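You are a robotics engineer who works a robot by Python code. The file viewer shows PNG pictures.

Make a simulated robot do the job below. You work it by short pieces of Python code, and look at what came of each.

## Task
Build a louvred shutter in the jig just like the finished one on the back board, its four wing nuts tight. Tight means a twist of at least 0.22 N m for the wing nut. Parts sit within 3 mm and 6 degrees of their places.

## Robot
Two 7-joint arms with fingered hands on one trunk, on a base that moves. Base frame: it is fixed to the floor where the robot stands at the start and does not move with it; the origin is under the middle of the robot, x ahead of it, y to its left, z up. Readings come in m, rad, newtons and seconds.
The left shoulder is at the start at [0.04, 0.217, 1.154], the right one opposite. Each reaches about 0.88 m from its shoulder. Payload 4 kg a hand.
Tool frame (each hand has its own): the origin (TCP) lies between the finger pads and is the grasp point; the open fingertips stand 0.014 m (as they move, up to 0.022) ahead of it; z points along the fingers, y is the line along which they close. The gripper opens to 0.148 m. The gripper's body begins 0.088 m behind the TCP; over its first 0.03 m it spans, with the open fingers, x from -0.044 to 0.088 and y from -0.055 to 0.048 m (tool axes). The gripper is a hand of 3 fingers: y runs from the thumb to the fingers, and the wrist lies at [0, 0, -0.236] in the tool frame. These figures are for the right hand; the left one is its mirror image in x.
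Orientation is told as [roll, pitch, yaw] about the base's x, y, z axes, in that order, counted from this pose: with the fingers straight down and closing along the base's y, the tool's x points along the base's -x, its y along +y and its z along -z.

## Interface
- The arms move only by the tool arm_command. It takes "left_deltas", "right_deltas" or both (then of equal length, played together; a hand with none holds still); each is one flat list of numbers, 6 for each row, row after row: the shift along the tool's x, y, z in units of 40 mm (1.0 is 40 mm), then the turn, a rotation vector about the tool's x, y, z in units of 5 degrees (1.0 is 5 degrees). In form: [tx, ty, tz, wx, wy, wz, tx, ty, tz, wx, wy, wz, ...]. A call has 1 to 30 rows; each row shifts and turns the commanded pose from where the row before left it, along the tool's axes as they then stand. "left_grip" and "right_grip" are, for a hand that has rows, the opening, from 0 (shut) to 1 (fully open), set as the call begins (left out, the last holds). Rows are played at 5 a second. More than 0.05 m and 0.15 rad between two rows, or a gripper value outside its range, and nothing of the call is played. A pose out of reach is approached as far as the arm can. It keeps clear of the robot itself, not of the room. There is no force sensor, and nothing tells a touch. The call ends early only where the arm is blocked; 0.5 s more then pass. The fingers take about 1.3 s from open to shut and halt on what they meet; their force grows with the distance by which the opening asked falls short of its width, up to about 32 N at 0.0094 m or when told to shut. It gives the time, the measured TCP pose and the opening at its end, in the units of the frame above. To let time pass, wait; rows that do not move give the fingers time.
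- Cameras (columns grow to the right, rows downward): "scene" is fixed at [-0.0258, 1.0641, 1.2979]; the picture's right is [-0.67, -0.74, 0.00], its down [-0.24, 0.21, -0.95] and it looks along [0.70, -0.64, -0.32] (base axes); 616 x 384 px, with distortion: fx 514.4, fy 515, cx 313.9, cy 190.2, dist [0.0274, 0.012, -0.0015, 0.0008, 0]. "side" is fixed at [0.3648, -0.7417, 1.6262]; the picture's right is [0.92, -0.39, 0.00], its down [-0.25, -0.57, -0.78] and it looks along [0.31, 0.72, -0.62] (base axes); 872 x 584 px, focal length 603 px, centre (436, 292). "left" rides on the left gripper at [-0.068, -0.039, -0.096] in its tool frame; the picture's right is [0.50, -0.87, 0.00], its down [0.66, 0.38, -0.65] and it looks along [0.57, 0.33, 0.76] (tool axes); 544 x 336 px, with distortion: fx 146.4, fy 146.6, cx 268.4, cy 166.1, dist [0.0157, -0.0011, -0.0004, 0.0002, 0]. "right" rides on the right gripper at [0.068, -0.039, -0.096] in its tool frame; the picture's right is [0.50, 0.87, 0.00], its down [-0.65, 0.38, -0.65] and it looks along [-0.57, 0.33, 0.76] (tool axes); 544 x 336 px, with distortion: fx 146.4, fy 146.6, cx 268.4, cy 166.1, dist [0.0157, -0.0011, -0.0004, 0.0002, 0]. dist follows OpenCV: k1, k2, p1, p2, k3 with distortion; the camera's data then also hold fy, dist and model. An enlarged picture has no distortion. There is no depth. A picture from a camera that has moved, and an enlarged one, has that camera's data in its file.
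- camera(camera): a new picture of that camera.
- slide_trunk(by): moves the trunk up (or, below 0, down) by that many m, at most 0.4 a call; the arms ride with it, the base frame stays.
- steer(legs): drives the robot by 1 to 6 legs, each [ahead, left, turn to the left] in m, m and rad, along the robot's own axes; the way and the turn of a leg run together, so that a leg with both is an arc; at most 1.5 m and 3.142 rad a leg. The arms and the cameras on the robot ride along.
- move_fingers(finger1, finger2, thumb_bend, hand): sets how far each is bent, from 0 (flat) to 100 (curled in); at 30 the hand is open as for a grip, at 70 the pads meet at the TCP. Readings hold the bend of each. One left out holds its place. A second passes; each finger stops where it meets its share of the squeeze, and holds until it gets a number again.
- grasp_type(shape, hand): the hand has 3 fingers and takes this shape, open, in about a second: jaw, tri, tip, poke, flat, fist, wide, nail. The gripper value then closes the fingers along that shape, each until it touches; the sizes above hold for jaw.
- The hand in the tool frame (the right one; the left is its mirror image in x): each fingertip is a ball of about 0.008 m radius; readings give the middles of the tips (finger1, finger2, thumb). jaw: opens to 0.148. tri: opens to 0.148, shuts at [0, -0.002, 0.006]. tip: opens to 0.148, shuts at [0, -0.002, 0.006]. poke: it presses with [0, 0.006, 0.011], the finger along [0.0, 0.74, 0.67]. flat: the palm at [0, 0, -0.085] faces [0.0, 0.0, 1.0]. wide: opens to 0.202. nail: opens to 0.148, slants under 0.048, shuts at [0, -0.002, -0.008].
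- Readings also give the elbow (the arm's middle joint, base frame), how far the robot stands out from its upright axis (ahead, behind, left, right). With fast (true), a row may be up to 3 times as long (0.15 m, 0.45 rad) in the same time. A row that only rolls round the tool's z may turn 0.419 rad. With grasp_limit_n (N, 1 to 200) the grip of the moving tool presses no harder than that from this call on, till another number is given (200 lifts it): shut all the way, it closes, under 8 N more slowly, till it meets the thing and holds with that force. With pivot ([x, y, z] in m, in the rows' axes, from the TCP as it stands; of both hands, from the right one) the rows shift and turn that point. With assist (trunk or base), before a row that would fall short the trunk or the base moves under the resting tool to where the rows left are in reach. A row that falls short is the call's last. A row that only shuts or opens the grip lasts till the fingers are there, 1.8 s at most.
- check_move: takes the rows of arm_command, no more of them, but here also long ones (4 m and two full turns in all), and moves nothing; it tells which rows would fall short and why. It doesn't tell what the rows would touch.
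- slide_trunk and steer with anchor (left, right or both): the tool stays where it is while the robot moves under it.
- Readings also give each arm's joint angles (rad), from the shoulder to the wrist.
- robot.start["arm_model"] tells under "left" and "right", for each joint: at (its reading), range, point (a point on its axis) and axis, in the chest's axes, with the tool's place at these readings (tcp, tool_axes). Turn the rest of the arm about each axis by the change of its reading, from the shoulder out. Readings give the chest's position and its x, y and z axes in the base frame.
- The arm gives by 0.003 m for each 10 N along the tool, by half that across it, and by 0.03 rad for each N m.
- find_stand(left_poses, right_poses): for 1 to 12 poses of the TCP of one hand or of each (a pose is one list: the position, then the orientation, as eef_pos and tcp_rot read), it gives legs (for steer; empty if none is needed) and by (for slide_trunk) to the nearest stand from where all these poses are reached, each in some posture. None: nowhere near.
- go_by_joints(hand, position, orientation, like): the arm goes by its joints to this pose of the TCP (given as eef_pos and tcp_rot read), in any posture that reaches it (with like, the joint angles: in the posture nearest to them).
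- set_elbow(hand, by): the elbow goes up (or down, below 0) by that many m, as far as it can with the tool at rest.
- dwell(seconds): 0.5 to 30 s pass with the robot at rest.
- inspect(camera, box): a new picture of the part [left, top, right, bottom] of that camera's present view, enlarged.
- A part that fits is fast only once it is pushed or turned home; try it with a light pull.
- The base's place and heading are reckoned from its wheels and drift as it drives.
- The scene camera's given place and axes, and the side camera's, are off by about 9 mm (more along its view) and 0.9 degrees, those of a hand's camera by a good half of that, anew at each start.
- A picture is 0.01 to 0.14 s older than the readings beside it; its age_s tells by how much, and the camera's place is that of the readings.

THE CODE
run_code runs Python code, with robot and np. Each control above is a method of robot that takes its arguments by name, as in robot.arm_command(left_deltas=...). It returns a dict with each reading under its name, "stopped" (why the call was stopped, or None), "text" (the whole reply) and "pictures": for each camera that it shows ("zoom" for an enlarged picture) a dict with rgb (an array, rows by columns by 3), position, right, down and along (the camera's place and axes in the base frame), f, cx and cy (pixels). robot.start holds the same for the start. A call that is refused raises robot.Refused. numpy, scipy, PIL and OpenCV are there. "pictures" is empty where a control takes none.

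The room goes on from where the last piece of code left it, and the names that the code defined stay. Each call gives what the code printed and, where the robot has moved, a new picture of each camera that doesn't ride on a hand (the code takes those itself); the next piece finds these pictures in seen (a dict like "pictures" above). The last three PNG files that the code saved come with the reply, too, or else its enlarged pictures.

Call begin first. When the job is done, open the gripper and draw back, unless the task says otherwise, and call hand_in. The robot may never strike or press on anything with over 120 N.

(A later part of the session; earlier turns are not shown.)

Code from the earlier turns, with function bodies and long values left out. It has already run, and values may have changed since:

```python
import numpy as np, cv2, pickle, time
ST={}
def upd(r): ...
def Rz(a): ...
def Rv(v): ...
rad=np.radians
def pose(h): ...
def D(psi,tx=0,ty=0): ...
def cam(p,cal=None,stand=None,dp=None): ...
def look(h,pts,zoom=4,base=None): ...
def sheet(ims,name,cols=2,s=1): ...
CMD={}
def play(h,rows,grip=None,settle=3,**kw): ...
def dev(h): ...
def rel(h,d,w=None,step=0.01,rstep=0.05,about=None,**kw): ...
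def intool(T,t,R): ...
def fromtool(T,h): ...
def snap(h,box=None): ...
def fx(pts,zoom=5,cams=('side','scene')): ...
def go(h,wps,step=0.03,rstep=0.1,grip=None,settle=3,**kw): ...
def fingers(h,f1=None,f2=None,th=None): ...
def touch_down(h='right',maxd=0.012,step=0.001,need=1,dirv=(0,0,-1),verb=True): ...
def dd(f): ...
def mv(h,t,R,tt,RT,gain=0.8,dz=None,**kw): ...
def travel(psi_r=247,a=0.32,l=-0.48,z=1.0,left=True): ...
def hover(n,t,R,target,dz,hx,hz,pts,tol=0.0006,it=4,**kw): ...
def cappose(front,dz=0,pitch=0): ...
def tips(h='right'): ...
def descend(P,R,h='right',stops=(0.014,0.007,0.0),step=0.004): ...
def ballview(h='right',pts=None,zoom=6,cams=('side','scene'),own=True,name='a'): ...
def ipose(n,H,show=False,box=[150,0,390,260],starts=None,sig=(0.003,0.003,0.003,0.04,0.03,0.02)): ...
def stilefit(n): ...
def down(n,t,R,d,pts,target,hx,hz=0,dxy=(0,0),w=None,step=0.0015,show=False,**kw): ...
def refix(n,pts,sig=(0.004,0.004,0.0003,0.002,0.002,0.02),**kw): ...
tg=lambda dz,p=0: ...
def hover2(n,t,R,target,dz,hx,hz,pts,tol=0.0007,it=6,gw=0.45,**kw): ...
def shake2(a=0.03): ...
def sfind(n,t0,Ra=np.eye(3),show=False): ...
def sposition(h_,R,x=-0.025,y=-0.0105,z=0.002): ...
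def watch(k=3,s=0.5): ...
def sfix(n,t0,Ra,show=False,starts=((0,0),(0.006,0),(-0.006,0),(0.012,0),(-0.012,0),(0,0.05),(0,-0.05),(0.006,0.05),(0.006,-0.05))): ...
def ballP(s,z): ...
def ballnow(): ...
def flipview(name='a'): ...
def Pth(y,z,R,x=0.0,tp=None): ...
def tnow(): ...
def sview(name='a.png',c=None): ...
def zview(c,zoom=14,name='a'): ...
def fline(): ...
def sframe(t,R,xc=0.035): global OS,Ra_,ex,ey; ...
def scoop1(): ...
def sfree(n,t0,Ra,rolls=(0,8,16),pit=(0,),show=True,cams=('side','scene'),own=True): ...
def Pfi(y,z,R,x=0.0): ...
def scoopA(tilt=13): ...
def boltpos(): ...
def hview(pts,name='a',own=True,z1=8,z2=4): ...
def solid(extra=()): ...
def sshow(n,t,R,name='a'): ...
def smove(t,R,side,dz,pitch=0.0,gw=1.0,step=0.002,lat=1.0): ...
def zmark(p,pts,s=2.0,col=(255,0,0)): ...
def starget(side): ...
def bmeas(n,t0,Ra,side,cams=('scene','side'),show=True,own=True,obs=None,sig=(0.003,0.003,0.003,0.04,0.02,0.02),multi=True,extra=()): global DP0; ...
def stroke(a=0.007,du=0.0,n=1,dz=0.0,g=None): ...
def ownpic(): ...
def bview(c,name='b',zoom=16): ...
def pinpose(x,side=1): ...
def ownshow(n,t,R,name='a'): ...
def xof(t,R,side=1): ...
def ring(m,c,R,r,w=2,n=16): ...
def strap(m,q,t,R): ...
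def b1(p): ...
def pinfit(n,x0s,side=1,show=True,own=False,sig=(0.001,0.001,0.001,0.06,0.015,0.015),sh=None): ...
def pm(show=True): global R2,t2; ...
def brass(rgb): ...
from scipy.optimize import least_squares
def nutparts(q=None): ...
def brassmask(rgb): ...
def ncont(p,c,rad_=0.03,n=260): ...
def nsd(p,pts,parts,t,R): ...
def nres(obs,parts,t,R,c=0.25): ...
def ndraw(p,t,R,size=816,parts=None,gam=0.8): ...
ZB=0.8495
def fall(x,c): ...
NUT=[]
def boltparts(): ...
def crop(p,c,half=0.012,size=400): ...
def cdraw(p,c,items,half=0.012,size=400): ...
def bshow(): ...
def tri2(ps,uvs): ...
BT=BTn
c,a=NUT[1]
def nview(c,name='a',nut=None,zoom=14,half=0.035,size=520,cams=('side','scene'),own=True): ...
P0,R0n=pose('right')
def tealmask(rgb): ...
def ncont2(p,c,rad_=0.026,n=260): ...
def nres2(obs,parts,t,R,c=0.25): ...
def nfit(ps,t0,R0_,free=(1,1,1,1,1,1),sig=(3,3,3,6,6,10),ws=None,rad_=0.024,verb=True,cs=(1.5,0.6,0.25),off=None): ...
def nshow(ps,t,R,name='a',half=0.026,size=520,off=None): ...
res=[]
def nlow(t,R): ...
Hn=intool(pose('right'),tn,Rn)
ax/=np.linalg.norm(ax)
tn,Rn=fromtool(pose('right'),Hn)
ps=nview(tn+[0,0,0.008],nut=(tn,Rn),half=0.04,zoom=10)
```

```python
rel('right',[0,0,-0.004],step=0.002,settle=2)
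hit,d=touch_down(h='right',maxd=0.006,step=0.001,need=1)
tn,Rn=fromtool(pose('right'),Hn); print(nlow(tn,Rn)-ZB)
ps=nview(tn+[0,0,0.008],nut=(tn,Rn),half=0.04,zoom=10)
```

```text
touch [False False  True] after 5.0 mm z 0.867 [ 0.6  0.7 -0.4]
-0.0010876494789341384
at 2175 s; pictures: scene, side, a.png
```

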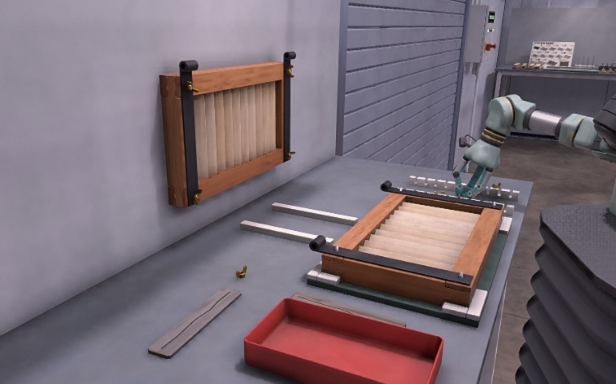

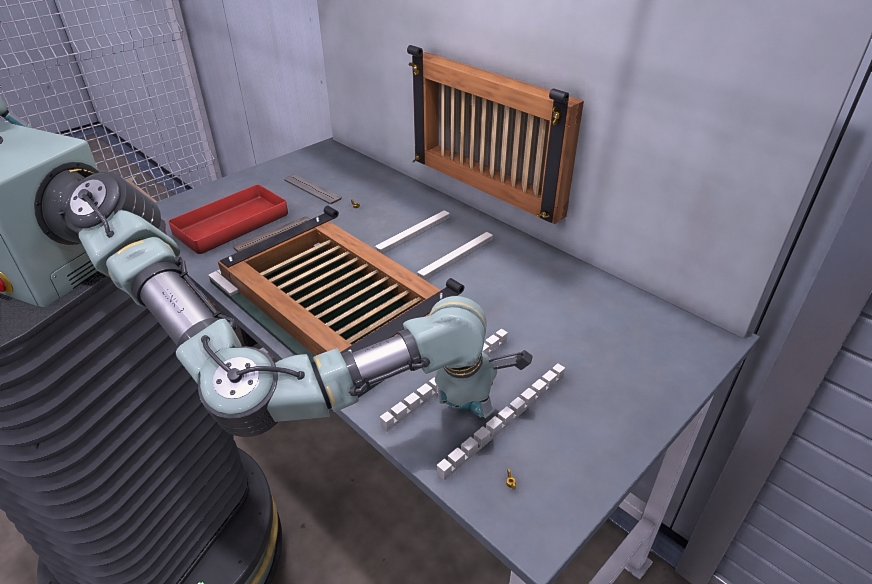

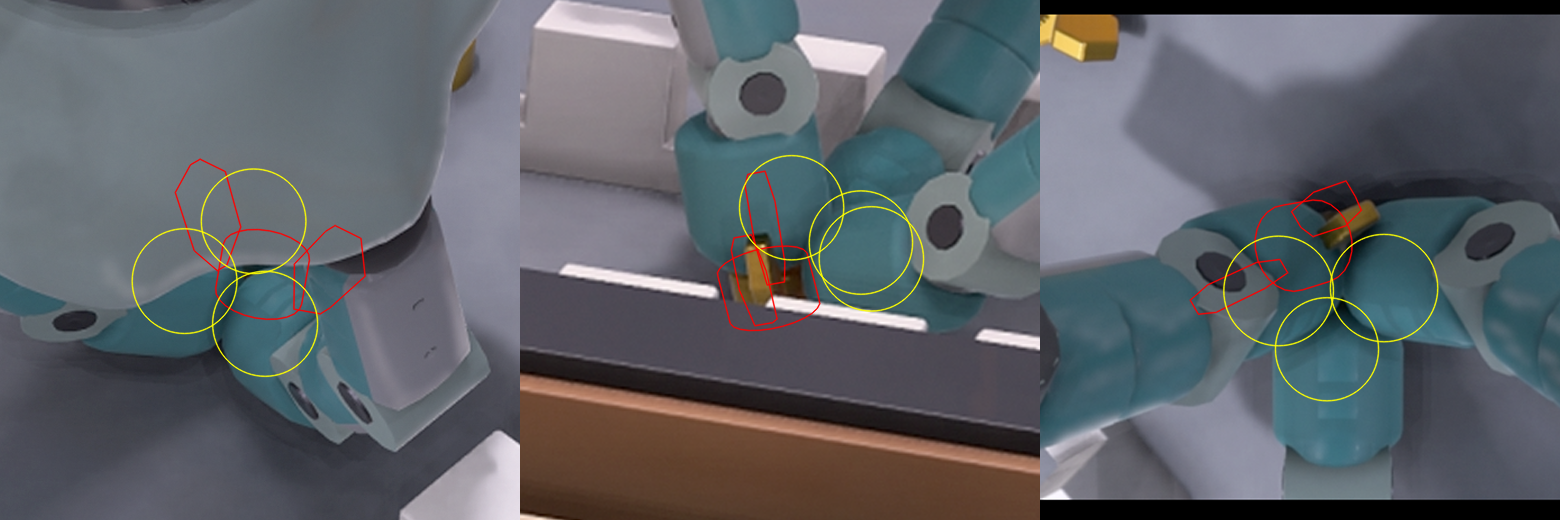

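```python
rel('right',[0,0,0.0015],step=0.0005,settle=3,grip=0.016/0.148)
rel('right',[0,0,0.002],step=0.001,settle=2,grip=0.028/0.148)
rel('right',[0,0,0.03],step=0.005,settle=1)
P,R=pose('right')
_=go('right',[(np.r_[c[:2],0.93],D(291.6))],step=0.01,rstep=0.08,settle=3)
ps=[s[0] for s in fx([tn+[0,0,0.008]],16,('side','scene'))]
res=[nfit(ps,np.r_[tn[:2],ZB-0.0003],Rz(rad(h)),free=(1,1,0,0,0,1),sig=(8,8,1,1,1,30),verb=False) for h in(0,15,30)]
res.sort(key=lambda r:r[2]); tn,Rn,_=nfit(ps,res[0][0],res[0][1],free=(1,1,0,0,0,1)); nshow(ps,tn,Rn)
```

```text
nut [0.3898 0.5956 0.8492] axis [0. 0.] hd 11.3 off [0. 0. 0.] cost 55.4 [('side', 372, 0.95, 0.0), ('scene', 325, 0.53, 0.0)]
at 2181 s; pictures: scene, side, a.png
```

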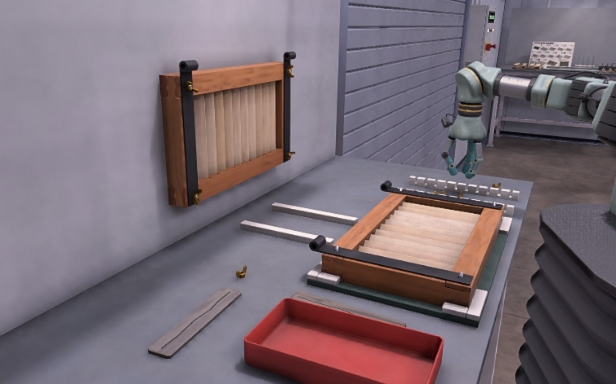

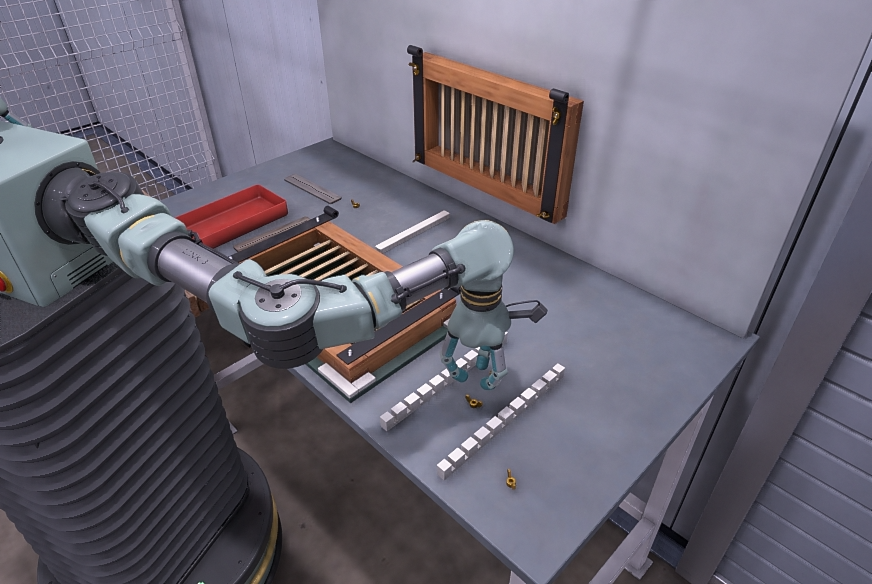

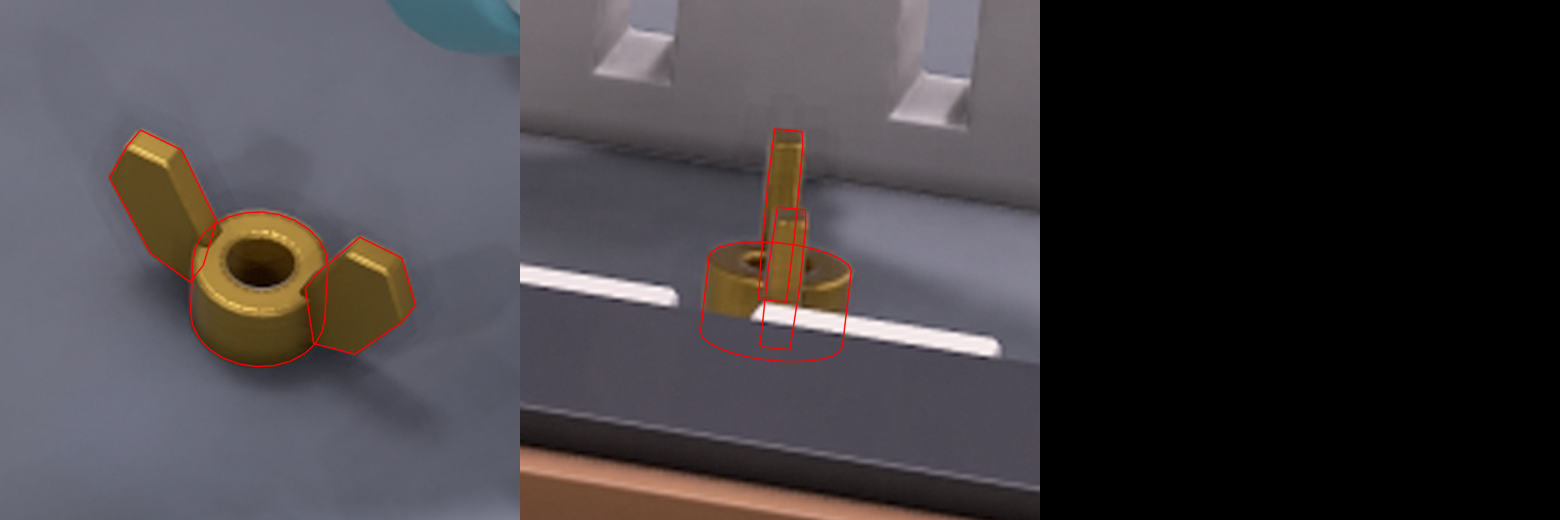

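```python
NUT[1]=(tn.copy(),np.arctan2(Rn[1,0],Rn[0,0]))
dd(fingers)
c,a=NUT[1]; psi=np.degrees(a)%180+360
Rg=D(psi); OFFH=np.array([-0.001,-0.002,0.0])   # where the hand's own reckoning puts the nut, less where the fixed cameras do
Pg=np.r_[c[:2],ZB+0.0178]+Rg@[0,0.0065,0]+OFFH
_=go('right',[(np.r_[Pg[:2],0.93],D(330)),(Pg+[0,0,0.03],Rg)],step=0.012,rstep=0.12,settle=2)
_=fingers('right',64,64,54); print(np.round(tips()*1000,1),ST['right_joint angles'])
rel('right',Pg+[0,0,0.018]-pose('right')[0],step=0.003,settle=3)
ps=nview(c+[0,0,0.012],nut=(c,Rz(a)),half=0.045,zoom=10)
t_,R_,_=nfit(ps[2:],c,Rz(a),free=(1,1,0,0,0,1))
print(np.round(intool(pose('right'),t_,R_)[0]*1000,1), t_-c)
```

```text
fingers dict f1, f2 th ('finger1', 'finger2', 'thumb_bend') () items|self () k v =>k, v; v k float v () =>a; =>k; =>v; upd robot move_fingers () 'hand' h a () () =>r; print 'fingers' ST h '_bend' + np round|self np array|self ST h '_fingertips' + () 1000 * 1 () tolist|self () () r =>v; =>k;
fingers [64.0, 64.0, 55.0] [[16.2, 9.9, 6.3], [-16.4, 10.1, 5.9], [0.5, -35.1, 6.4]]
[[ 16.2   9.9   6.3]
 [-16.4  10.1   5.9]
 [  0.5 -35.1   6.4]] [1.621, 1.876, -1.71, 1.265, -2.114, 1.785, -2.557]
  nut [0.3883 0.5952 0.8492] axis [0. 0.] hd 11.2 off [0. 0. 0.] cost 13.5 [('right', 313, 0.83, 0.0)]
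[ 2.5 -6.5 35.2] [-0.0015 -0.0004  0.    ]
at 2187 s; pictures: scene, side, a.png
```

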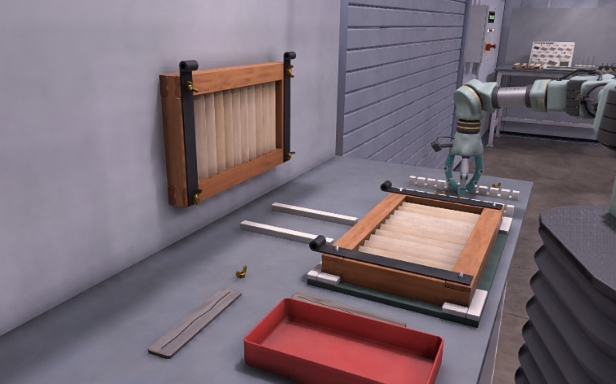

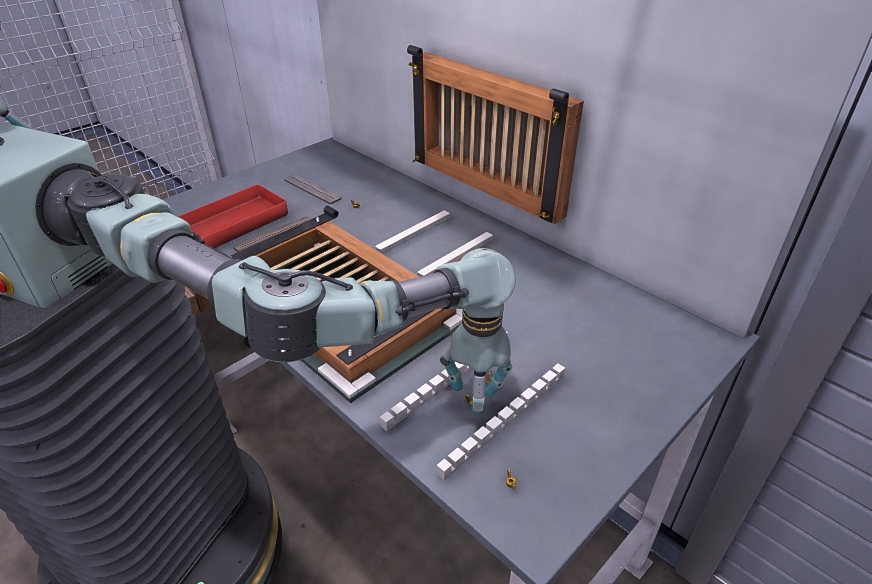

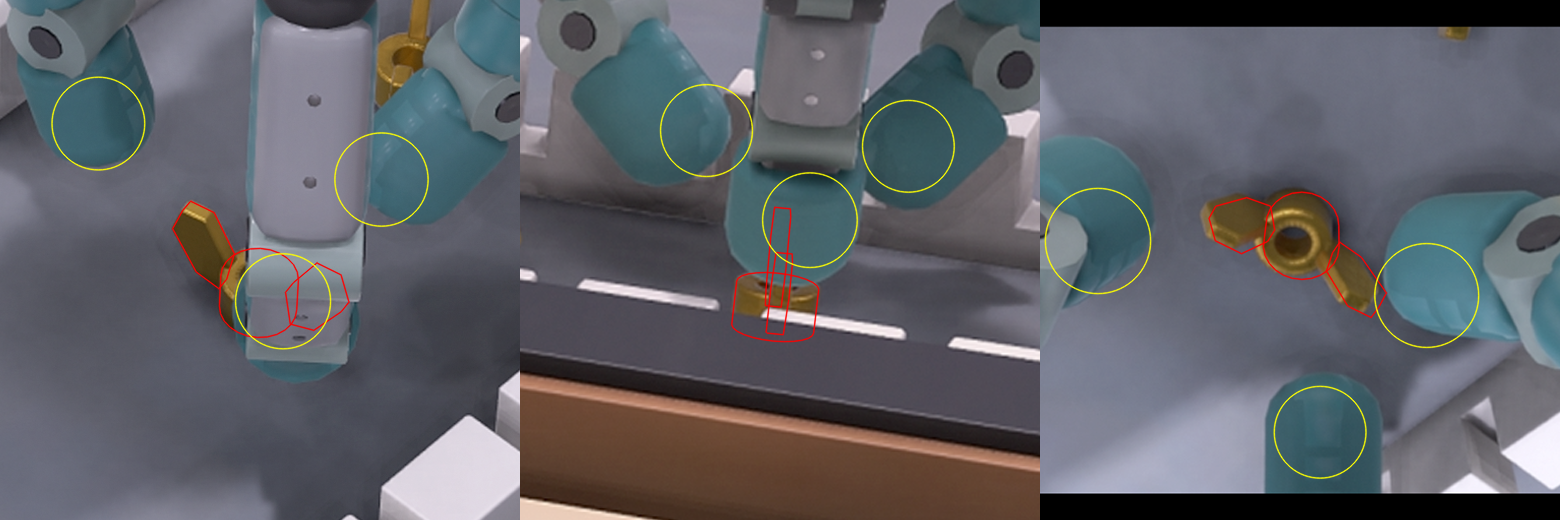

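```python
P,R=pose('right')
rel('right',R@[0.0008,0,0]+[0,0,Pg[2]-P[2]],step=0.003,settle=3,grasp_limit_n=6)
print(pose('right')[0]-Pg, np.round(tips()*1000,1))
_=fingers('right',67.5,67.5,None)
_=fingers('right',71.5,71.5,None)
play('right',[0]*6*3)
print(np.round(tips()*1000,1),ST['right_bend'])
ps=nview(c+[0,0,0.008],nut=(c,Rz(a)),half=0.03,zoom=12)
tn,Rn,_=nfit(ps,c,Rz(a),off=np.array([-0.001,-0.001,0]),rad_=0.02)
print(np.round(intool(pose('right'),tn+NOFF,Rn)[0]*1000,1))
```

```text
[-0.0002 -0.0003 -0.0011] [[ 16.2   9.9   6.3]
 [-16.4  10.1   5.9]
 [  0.1 -36.4   6. ]]
fingers [67.0, 67.0, 55.0] [[13.5, 7.3, 5.9], [-12.0, 7.5, 5.8], [0.1, -36.4, 6.0]]
fingers [69.0, 70.0, 55.0] [[8.1, 3.9, 5.6], [-8.1, 3.1, 5.6], [0.1, -36.4, 6.0]]
Traceback (most recent call last):
  File "code410", line 6, in <module>
    play('right',[0]*6*3)
    ~~~~^^^^^^^^^^^^^^^^^
TypeError: 'int' object is not iterable
at 2192 s; pictures: scene, side
```

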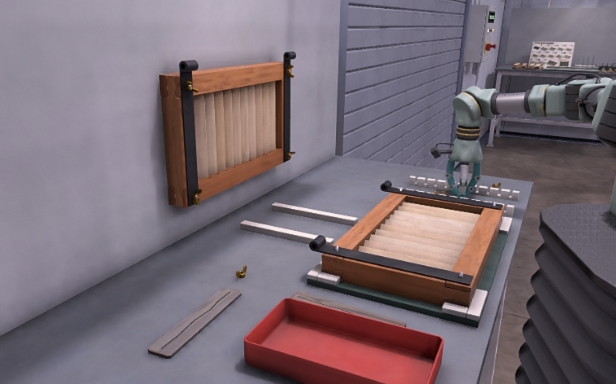

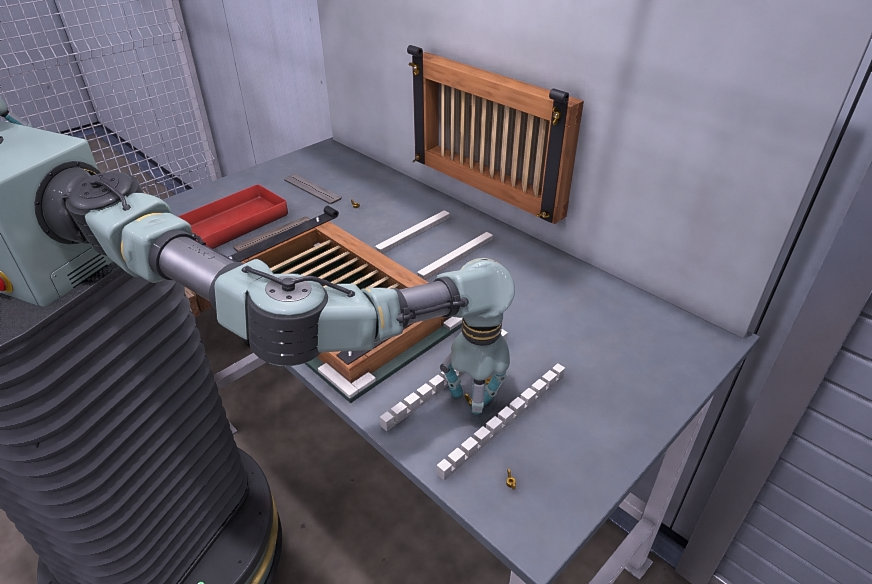

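```python
P0,_=pose('right')
rel('right',[0,0,0.012],step=0.004,settle=5)
print(np.round(tips()*1000,1),ST['right_bend'])
tn=c+pose('right')[0]-P0
ps=nview(tn+[0,0,0.008],nut=(tn,Rz(a)),half=0.03,zoom=12)
tn,Rn,_=nfit(ps,tn,Rz(a),off=np.array([-0.001,-0.001,0]),rad_=0.018)
print(np.round(intool(pose('right'),tn+NOFF,Rn)[0]*1000,1)); nshow(ps,tn,Rn,'b')
```

```text
[[  7.1   4.8   5.8]
 [ -6.8   3.6   6.4]
 [  0.1 -36.4   6. ]] [69.0, 70.0, 55.0]
  nut [0.3895 0.5957 0.8611] axis [-3.4  0.7] hd 10.3 off [-0.8 -1.5 -0.8] cost 32.0 [('side', 337, 0.74, 0.0), ('right', 353, 0.74, 0.0)]
[ 1.8 -6.1 19.6]
at 2193 s; pictures: scene, side, a.png, b.png
```

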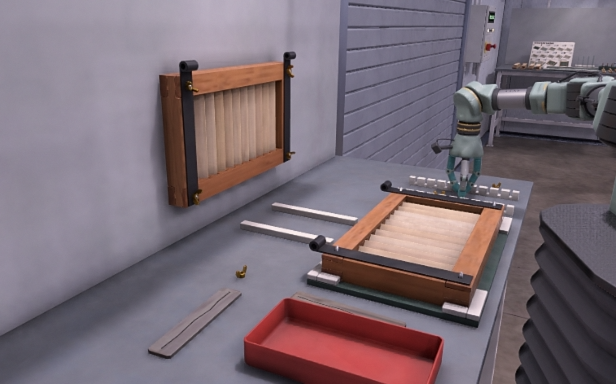

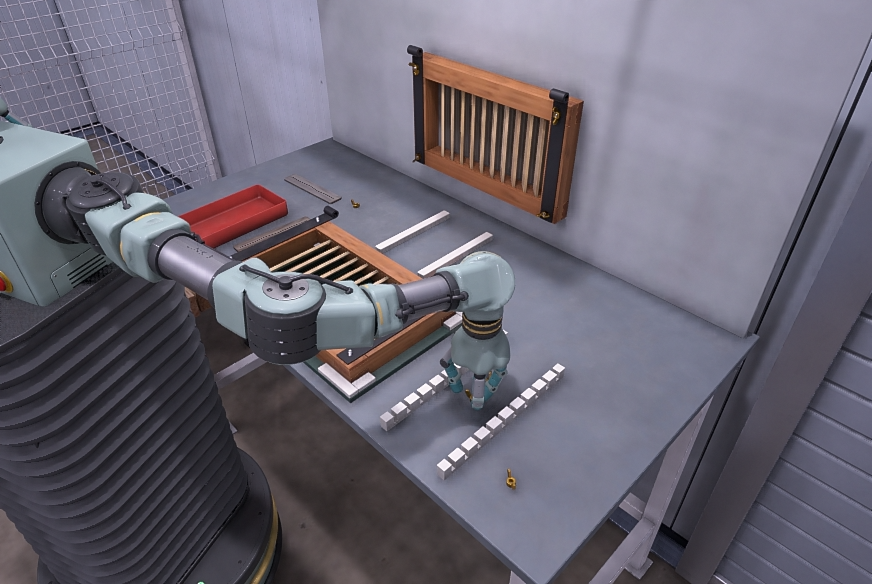

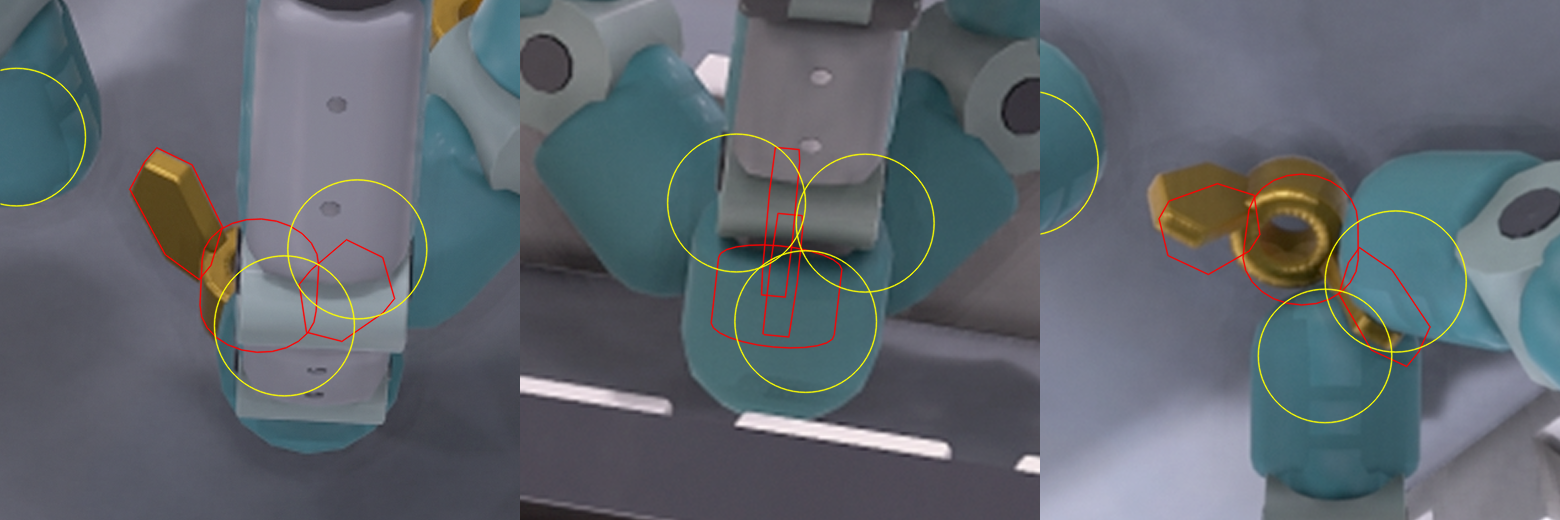

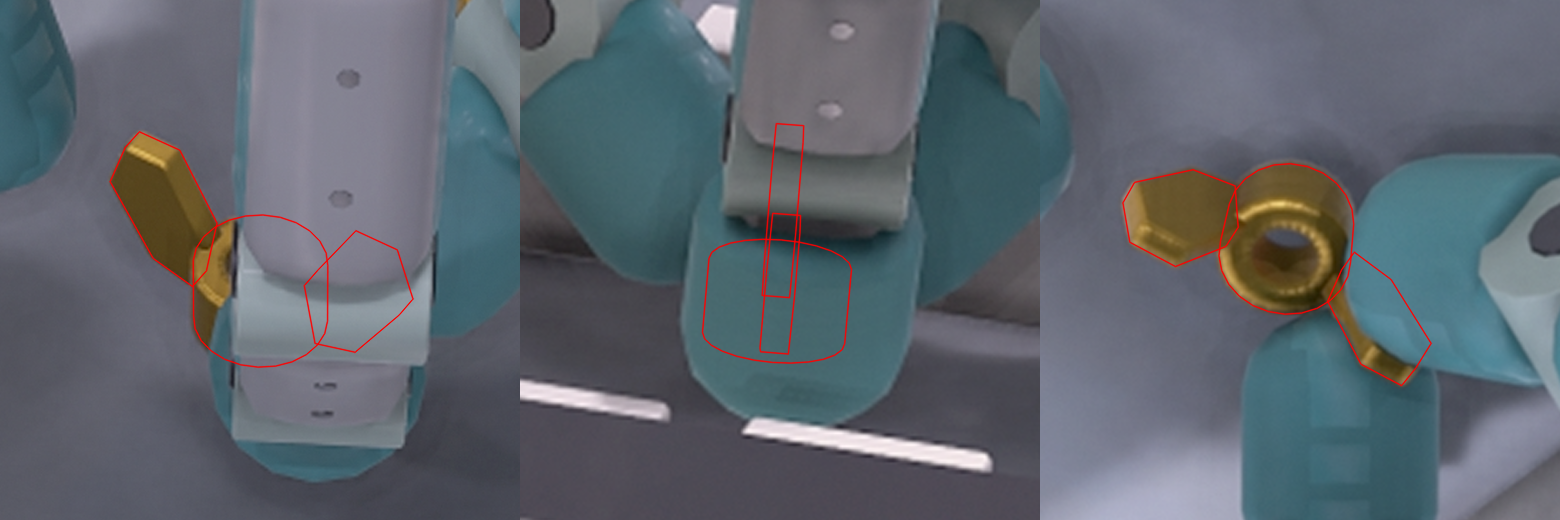

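```python
Hn=intool(pose('right'),tn+NOFF,Rn)
def hfit(H,show=False):
    T=pose('right'); t,R=fromtool(T,H); ps=look('right',[t+R@[0,0,0.008]],zoom=5)
    t,R,c_=nfit(ps,t,R,sig=(2,2,1.0,5,5,5),rad_=0.018,verb=False); H=intool(T,t,R)
    B=H[1][:,2]; print('  in hand',np.round(H[0]*1000,1),'tilt x,y',np.round(np.degrees(B[:2]),1),'yaw',round(np.degrees(np.arctan2(H[1][1,0],H[1][0,0]))%180,1),'cost',round(c_,1),np.round(tips()*1000,1).tolist())
    if show: nshow(ps,t,R)
    return H
Hn=hfit(Hn)
upd(robot.dwell(seconds=3)); Hn=hfit(Hn)
rel('right',[0,0,0.06],step=0.008,settle=2); Hn=hfit(Hn)
_=fingers('right',None,None,32); Hn=hfit(Hn)
upd(robot.dwell(seconds=3)); Hn=hfit(Hn,True)
```

```text
in hand [ 1.7 -6.4 19.7] tilt x,y [ 1.2 -1.6] yaw 92.1 cost 9.0 [[7.1, 4.8, 5.8], [-6.8, 3.6, 6.4], [0.1, -36.4, 6.0]]
  in hand [ 1.8 -6.5 19.8] tilt x,y [ 1.3 -1.5] yaw 92.1 cost 9.0 [[7.1, 4.8, 5.8], [-6.8, 3.6, 6.4], [0.1, -36.4, 6.0]]
  in hand [ 0.  -5.5 19.2] tilt x,y [ 1.3 -2.5] yaw 92.2 cost 9.1 [[7.1, 4.8, 5.8], [-6.8, 3.6, 6.4], [0.1, -36.4, 6.0]]
fingers [69.0, 69.0, 47.0] [[7.1, 4.8, 5.8], [-7.8, 4.2, 5.8], [-0.1, -56.0, 6.4]]
  in hand [ 0.1 -5.5 19.1] tilt x,y [ 0.8 -2.8] yaw 92.2 cost 8.4 [[7.1, 4.8, 5.8], [-7.8, 4.2, 5.8], [-0.1, -56.0, 6.4]]
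  in hand [ 0.1 -5.5 19.1] tilt x,y [ 0.8 -2.7] yaw 92.3 cost 8.4 [[7.1, 4.8, 5.8], [-7.8, 4.2, 5.8], [-0.1, -56.3, 7.4]]
at 2203 s; pictures: scene, side, a.png
```

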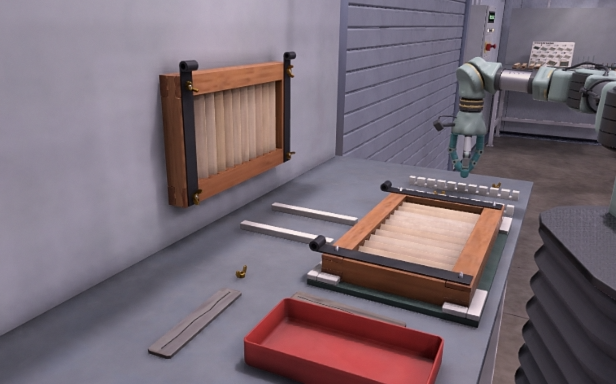

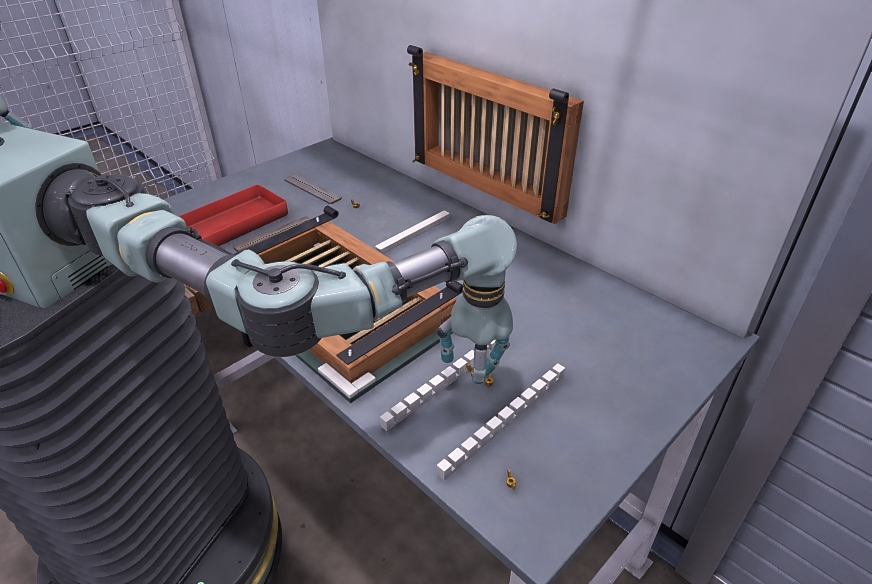

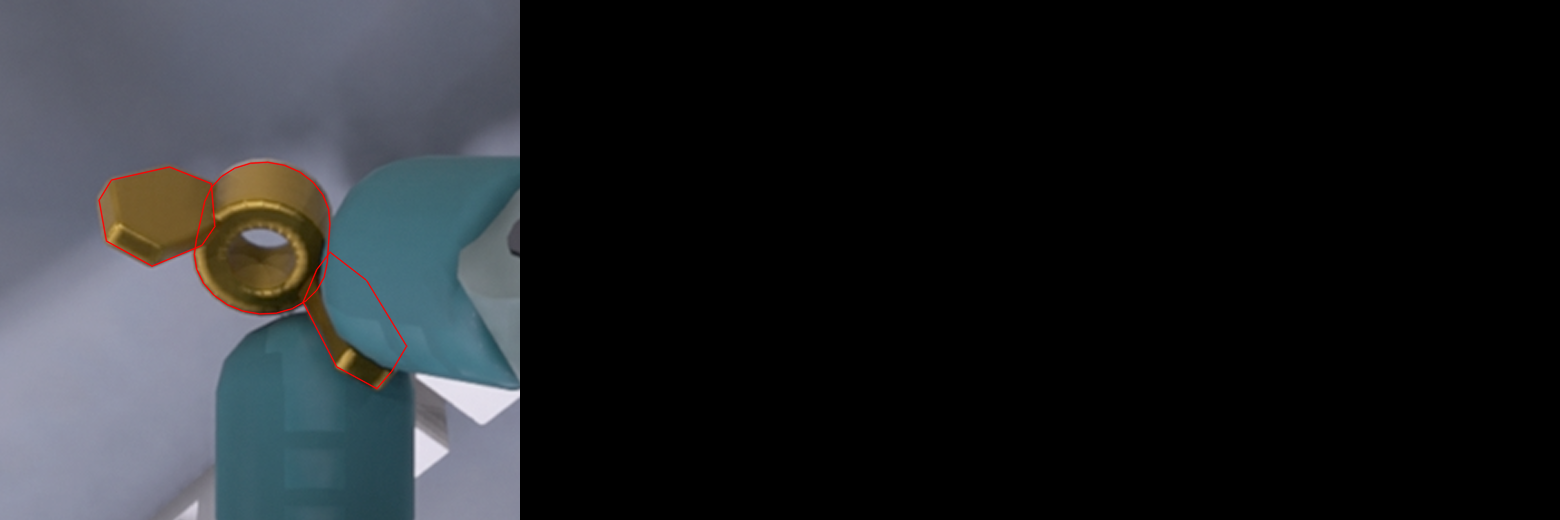

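```python
r=fingers('right',None,None,32); print(r['text'][:600])
dd(cam); dd(snap)
```

```text
fingers [69.0, 69.0, 44.0] [[7.1, 4.8, 5.8], [-7.8, 4.2, 5.8], [1.0, -63.6, 6.8]]
clock: 2203.4
left_eef_pos: [-0.033, 0.769, 1.0509]
left_tcp_rot: [0.001, 0.002, -2.629]
left_opening: 0.1468
left_shape: jaw
left_bend: [30.0, 30.0, 31.0]
left_fingertips: [[-0.071, 0.0409, 0.006], [0.0707, 0.0409, 0.0055], [0.0003, -0.0829, 0.0051]]
left_joint angles: [2.192, 1.536, -1.716, 2.334, -2.143, 2.424, 1.257]
left_elbow: [-0.2961, 0.7642, 1.189]
right_eef_pos: [0.6869, -0.1434, 0.9398]
right_tcp_rot: [-0.003, -0.001, -2.57]
right_opening: 0.0541
right_shape: fingers
right_bend: [69.0, 69.0, 44.0]
right_fingertips: [[0.0071, 0.0048, 0.0058], [-0.0078, 0.0042, 0.0058], [0.001, -0.063
cam cal CAL p 'cam' cal =>c; stand STAND p 'stand' stand =>a; Rz a 3 () p 'R0' @ =>R; Rz a 3 () p 't0' @ a None 3 + =>t; p 'cam' ('scene', 'side') Rz rad 68 () () p 'R0' @ =>R; Rz rad 68 () () p 't0' @ =>t; dp p get|self 'dp' () =>dp; dp t, dp None 3 + =>t; Rv dp 3 None () R @ =>R; t, R c None 3 @ + R Rv c 3 None () @
snap box robot inspect|self h, box b =>b; int round b () () =>b; ('camera', 'box') () robot camera|self h ('camera',) () =>r; mk list r 'pictures' values|self () () 0 h, box () =>p; len PICS () p 'id' =>; PICS append|self p () len PICS () 1500 bool(>) None PICS len PICS () 1500 - =>; np vstack|self ('left', 'right') k =>k, k; h bool(!=) armballs k () =>k; () p 'balls' =>; p =>b; =>k;
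at 2203 s; pictures: scene, side
```

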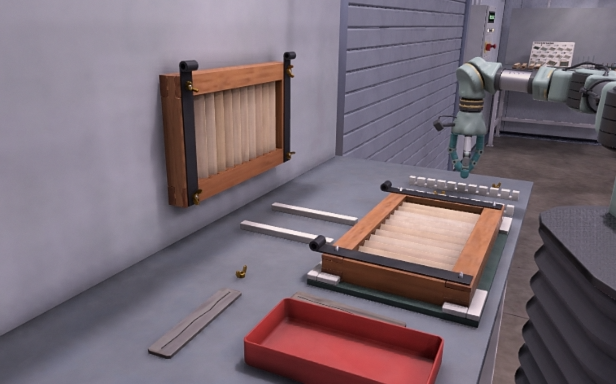

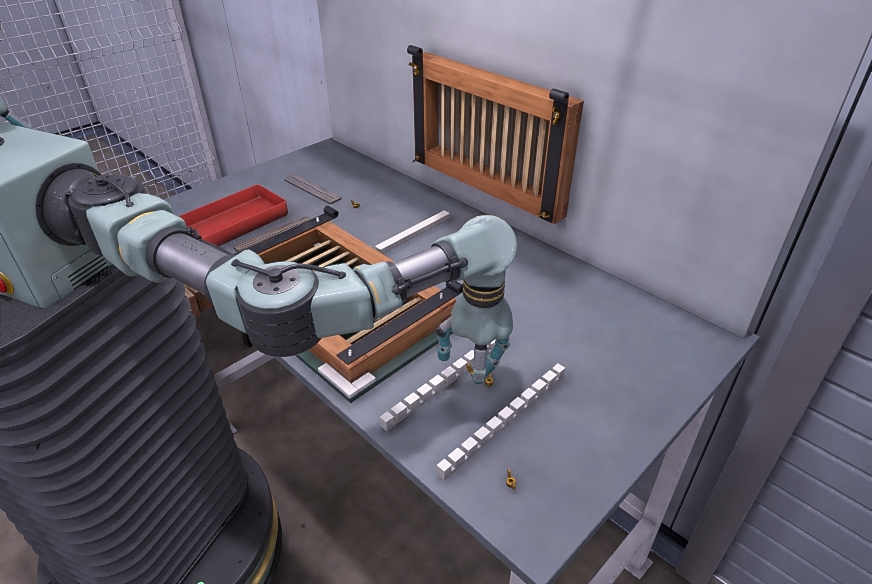

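```python
for i in range(4):
    if tips()[2,1]<-0.074: break
    _=fingers('right',None,None,30)
r=robot.camera(camera='right'); print([k for k in r][:8])
P1_,_=pose('right'); upd(r); P2_,_=pose('right'); print(P2_-P1_)
ms=[]
for i in range(3):
    p=snap('right'); ms.append(intool(pose('right'),*cam(p))); print(np.round(ms[-1][0]*1000,2),np.round(ms[-1][1].T,4).tolist())
```

```text
fingers [69.0, 69.0, 48.0] [[7.1, 4.8, 5.8], [-7.8, 4.2, 5.8], [0.5, -65.2, 9.1]]
fingers [69.0, 69.0, 47.0] [[7.1, 4.8, 5.8], [-7.8, 4.2, 5.8], [-0.5, -71.3, 7.8]]
fingers [69.0, 69.0, 33.0] [[7.1, 4.8, 5.8], [-7.8, 4.2, 5.8], [0.3, -77.1, 7.3]]
['stopped', 'text', 'taken', 'pictures']
[0. 0. 0.]
[ 66.65 -37.01 -98.75] [[0.506, 0.8625, 0.0049], [-0.65, 0.3851, -0.6551], [-0.5669, 0.3283, 0.7555]]
[ 66.65 -37.01 -98.75] [[0.506, 0.8625, 0.0049], [-0.65, 0.3851, -0.6551], [-0.5669, 0.3283, 0.7555]]
[ 66.65 -37.01 -98.75] [[0.506, 0.8625, 0.0049], [-0.65, 0.3851, -0.6551], [-0.5669, 0.3283, 0.7555]]
at 2206 s; pictures: scene, side
```

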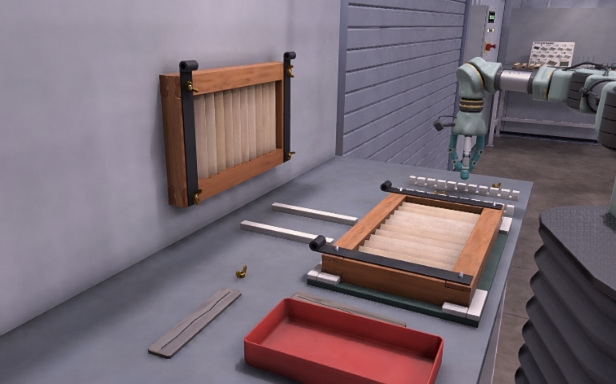

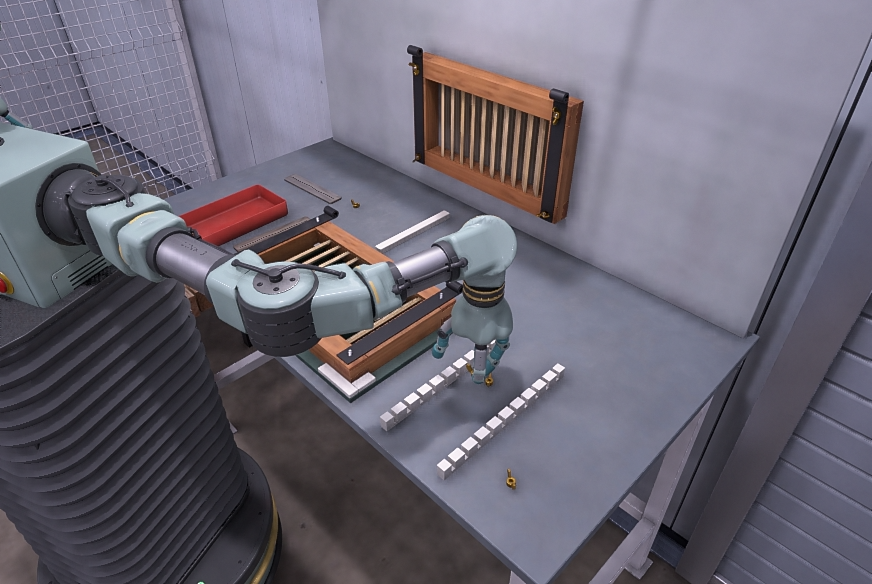

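```python
MOUNT=ms[0]
def ctool(p):
    t,R=cam(p); Rt=R@MOUNT[1].T; return t-Rt@MOUNT[0],Rt
def hfit(H,show=False):
    t,R=fromtool(pose('right'),H); ps=look('right',[t+R@[0,0,0.008]],zoom=5); T=ctool(ps[0]); t,R=fromtool(T,H)
    t,R,c_=nfit(ps,t,R,sig=(2,2,1.0,5,5,5),rad_=0.018,verb=False); H=intool(T,t,R)
    B=H[1][:,2]; print('  in hand',np.round(H[0]*1000,1),'tilt x,y',np.round(np.degrees(B[:2]),1),'yaw',round(np.degrees(np.arctan2(H[1][1,0],H[1][0,0]))%180,1),'cost',round(c_,1),np.round(tips()*1000,1).tolist())
    if show: nshow(ps,t,R)
    return H
Hn=hfit(Hn)
def tcp_for(tb,psi,H):
    R=D(psi); n=R@H[1][:,2]; ax=np.cross(n,[0,0,1]); R=Rv(ax*0.0)@R
    return tb-R@H[0],R
B_=BT[(1,1)]
P,R=pose('right')
Pt,Rt=tcp_for(B_+[0,0,0.007]+OFFH,330,Hn)
wps=[(np.r_[P[:2],0.965],R),(np.r_[Pt[:2],0.965],Rt),(Pt,Rt)]
_=go('right',wps,step=0.01,rstep=0.06,settle=4)
print(ST['right_joint angles'])
Hn=hfit(Hn)
def wfit(H,B_,show=True,half=0.026,off=None,cams=('side','scene')):
    t,R=fromtool(pose('right'),H); c=t-OFFH+R@[0,0,0.006]
    ps=[s[0] for s in fx([c],16,cams)]+look('right',[t+R@[0,0,0.008]],zoom=5)
    t,R=fromtool(ctool(ps[-1]),H)
    t,R,c_=nfit(ps,t-OFFH,R,sig=(3,3,3,4,4,4),off=OFFH.copy(),rad_=0.018,verb=False)
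    Hn_=intool(ctool(ps[-1]),t+NOFF,R)
    print('  nut-bolt',np.round((t-B_)*1000,2),'tilt',np.round(np.degrees(R[:2,2]),1),'hd',round(np.degrees(np.arctan2(R[1,0],R[0,0]))%180,1),'in hand',np.round(Hn_[0]*1000,1),'off',np.round(NOFF*1000,1),'cost',round(c_,1),'dev',dev('right')[0])
    if show:
        sheet([cdraw(p,B_+[0,0,0.005]+(NOFF if p['cam']=='right' else 0),[(nutparts(),t+(NOFF if p['cam']=='right' else 0),R,(255,0,0)),(boltparts(),B_+(NOFF if p['cam']=='right' else 0),np.eye(3),(0,255,0))],half,520) for p in ps],'a',cols=3)
    globals()['LASTN']=ps
    return t,R,Hn_
tn,Rn,Hn=wfit(Hn,B_)
```

```text
in hand [ 0.1 -5.5 19.1] tilt x,y [ 0.8 -2.7] yaw 92.3 cost 8.6 [[7.1, 4.8, 5.8], [-7.8, 4.2, 5.8], [0.3, -77.1, 7.3]]
[1.51, 1.587, -1.464, 1.566, -2.217, 1.97, -1.332]
  in hand [ 0.3 -5.7 18.8] tilt x,y [-0.9 -2.3] yaw 94.3 cost 13.1 [[7.1, 4.8, 5.8], [-7.8, 4.2, 5.8], [0.3, -77.1, 7.3]]
  nut-bolt [-0.07  1.31  6.52] tilt [-3.9  0.9] hd 147.3 in hand [ 0.6 -5.5 18.5] off [-1.6 -1.2 -0.6] cost 58.3 dev [-0.4 -0.6 -1.4]
at 2213 s; pictures: scene, side, a.png
```

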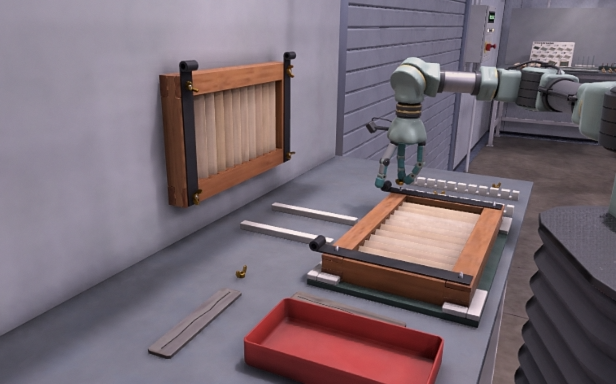

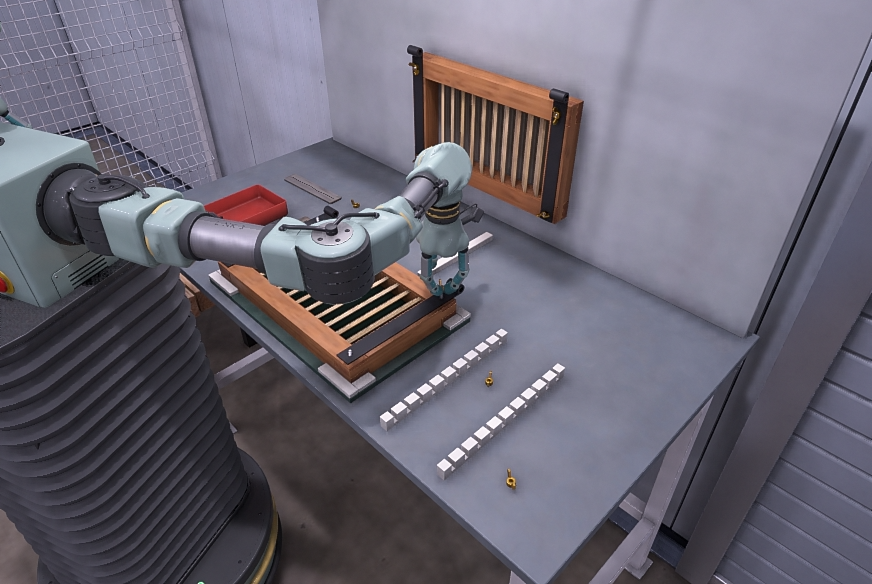

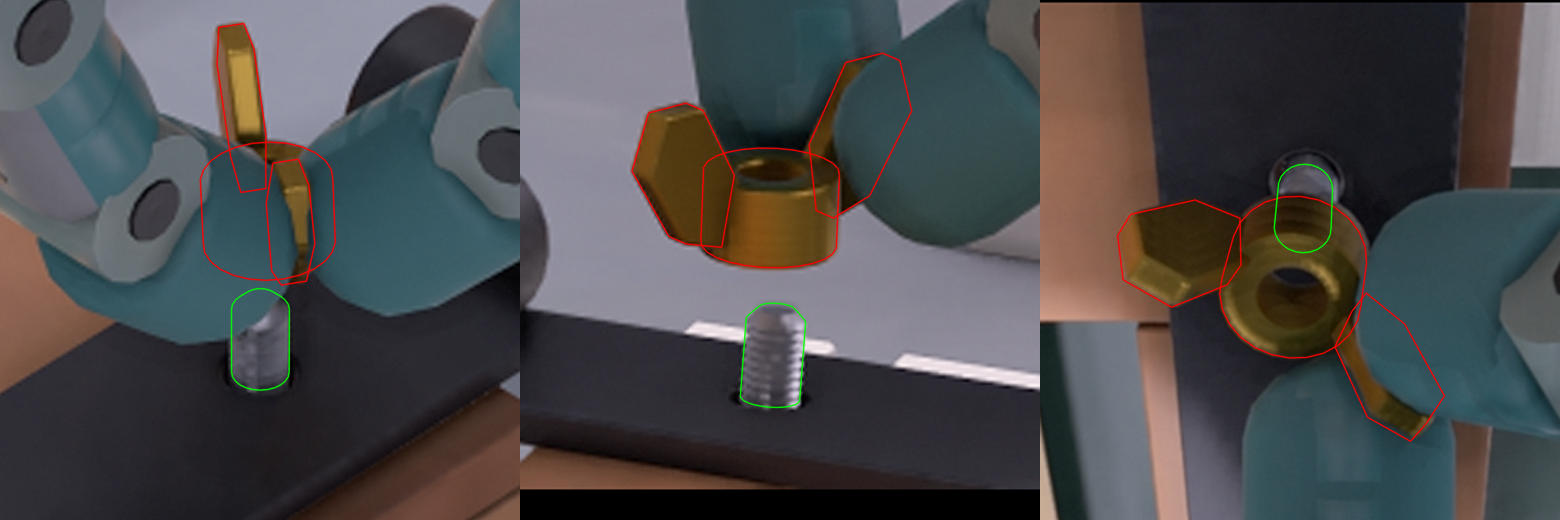

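```python
def pivot_pt(H):
    P,R=CMD['right'] if isinstance(CMD['right'],tuple) else CMD['right']
    return P+R@H[0]
def spin(H,deg,dz=0.0,rstep=0.2,settle=3,**kw):
    P,R=CMD['right']; c=P+R@H[0]; n=max(1,int(np.ceil(abs(deg)/15)))
    wps=[(c+Rz(rad(deg*i/n))@(P-c)+[0,0,dz*i/n],Rz(rad(deg*i/n))@R) for i in range(1,n+1)]
    return go('right',wps,step=0.01,rstep=rstep,settle=settle,**kw)
_=spin(Hn,78,rstep=0.135)
print(ST['right_joint angles'])
tn,Rn,Hn=wfit(Hn,B_,show=False)
rel('right',B_+[0,0,0.0015]-tn,step=0.002,settle=4)
tn,Rn,Hn=wfit(Hn,B_)
```

```text
[1.44, 1.569, -1.395, 1.543, -2.224, 1.976, -2.702]
  nut-bolt [-0.02 -1.35  6.14] tilt [-2.5 -2.1] hd 45.3 in hand [ 0.6 -5.7 18.4] off [-0.2 -1.5 -0.6] cost 53.1 dev [ 1.  -0.7 -0.2]
  nut-bolt [-0.01  1.05  1.67] tilt [-2.6 -2.1] hd 45.0 in hand [ 0.4 -5.7 18.6] off [-1.5 -0.4 -0.6] cost 69.7 dev [ 0.4  1.1 -0.7]
at 2218 s; pictures: scene, side, a.png
```

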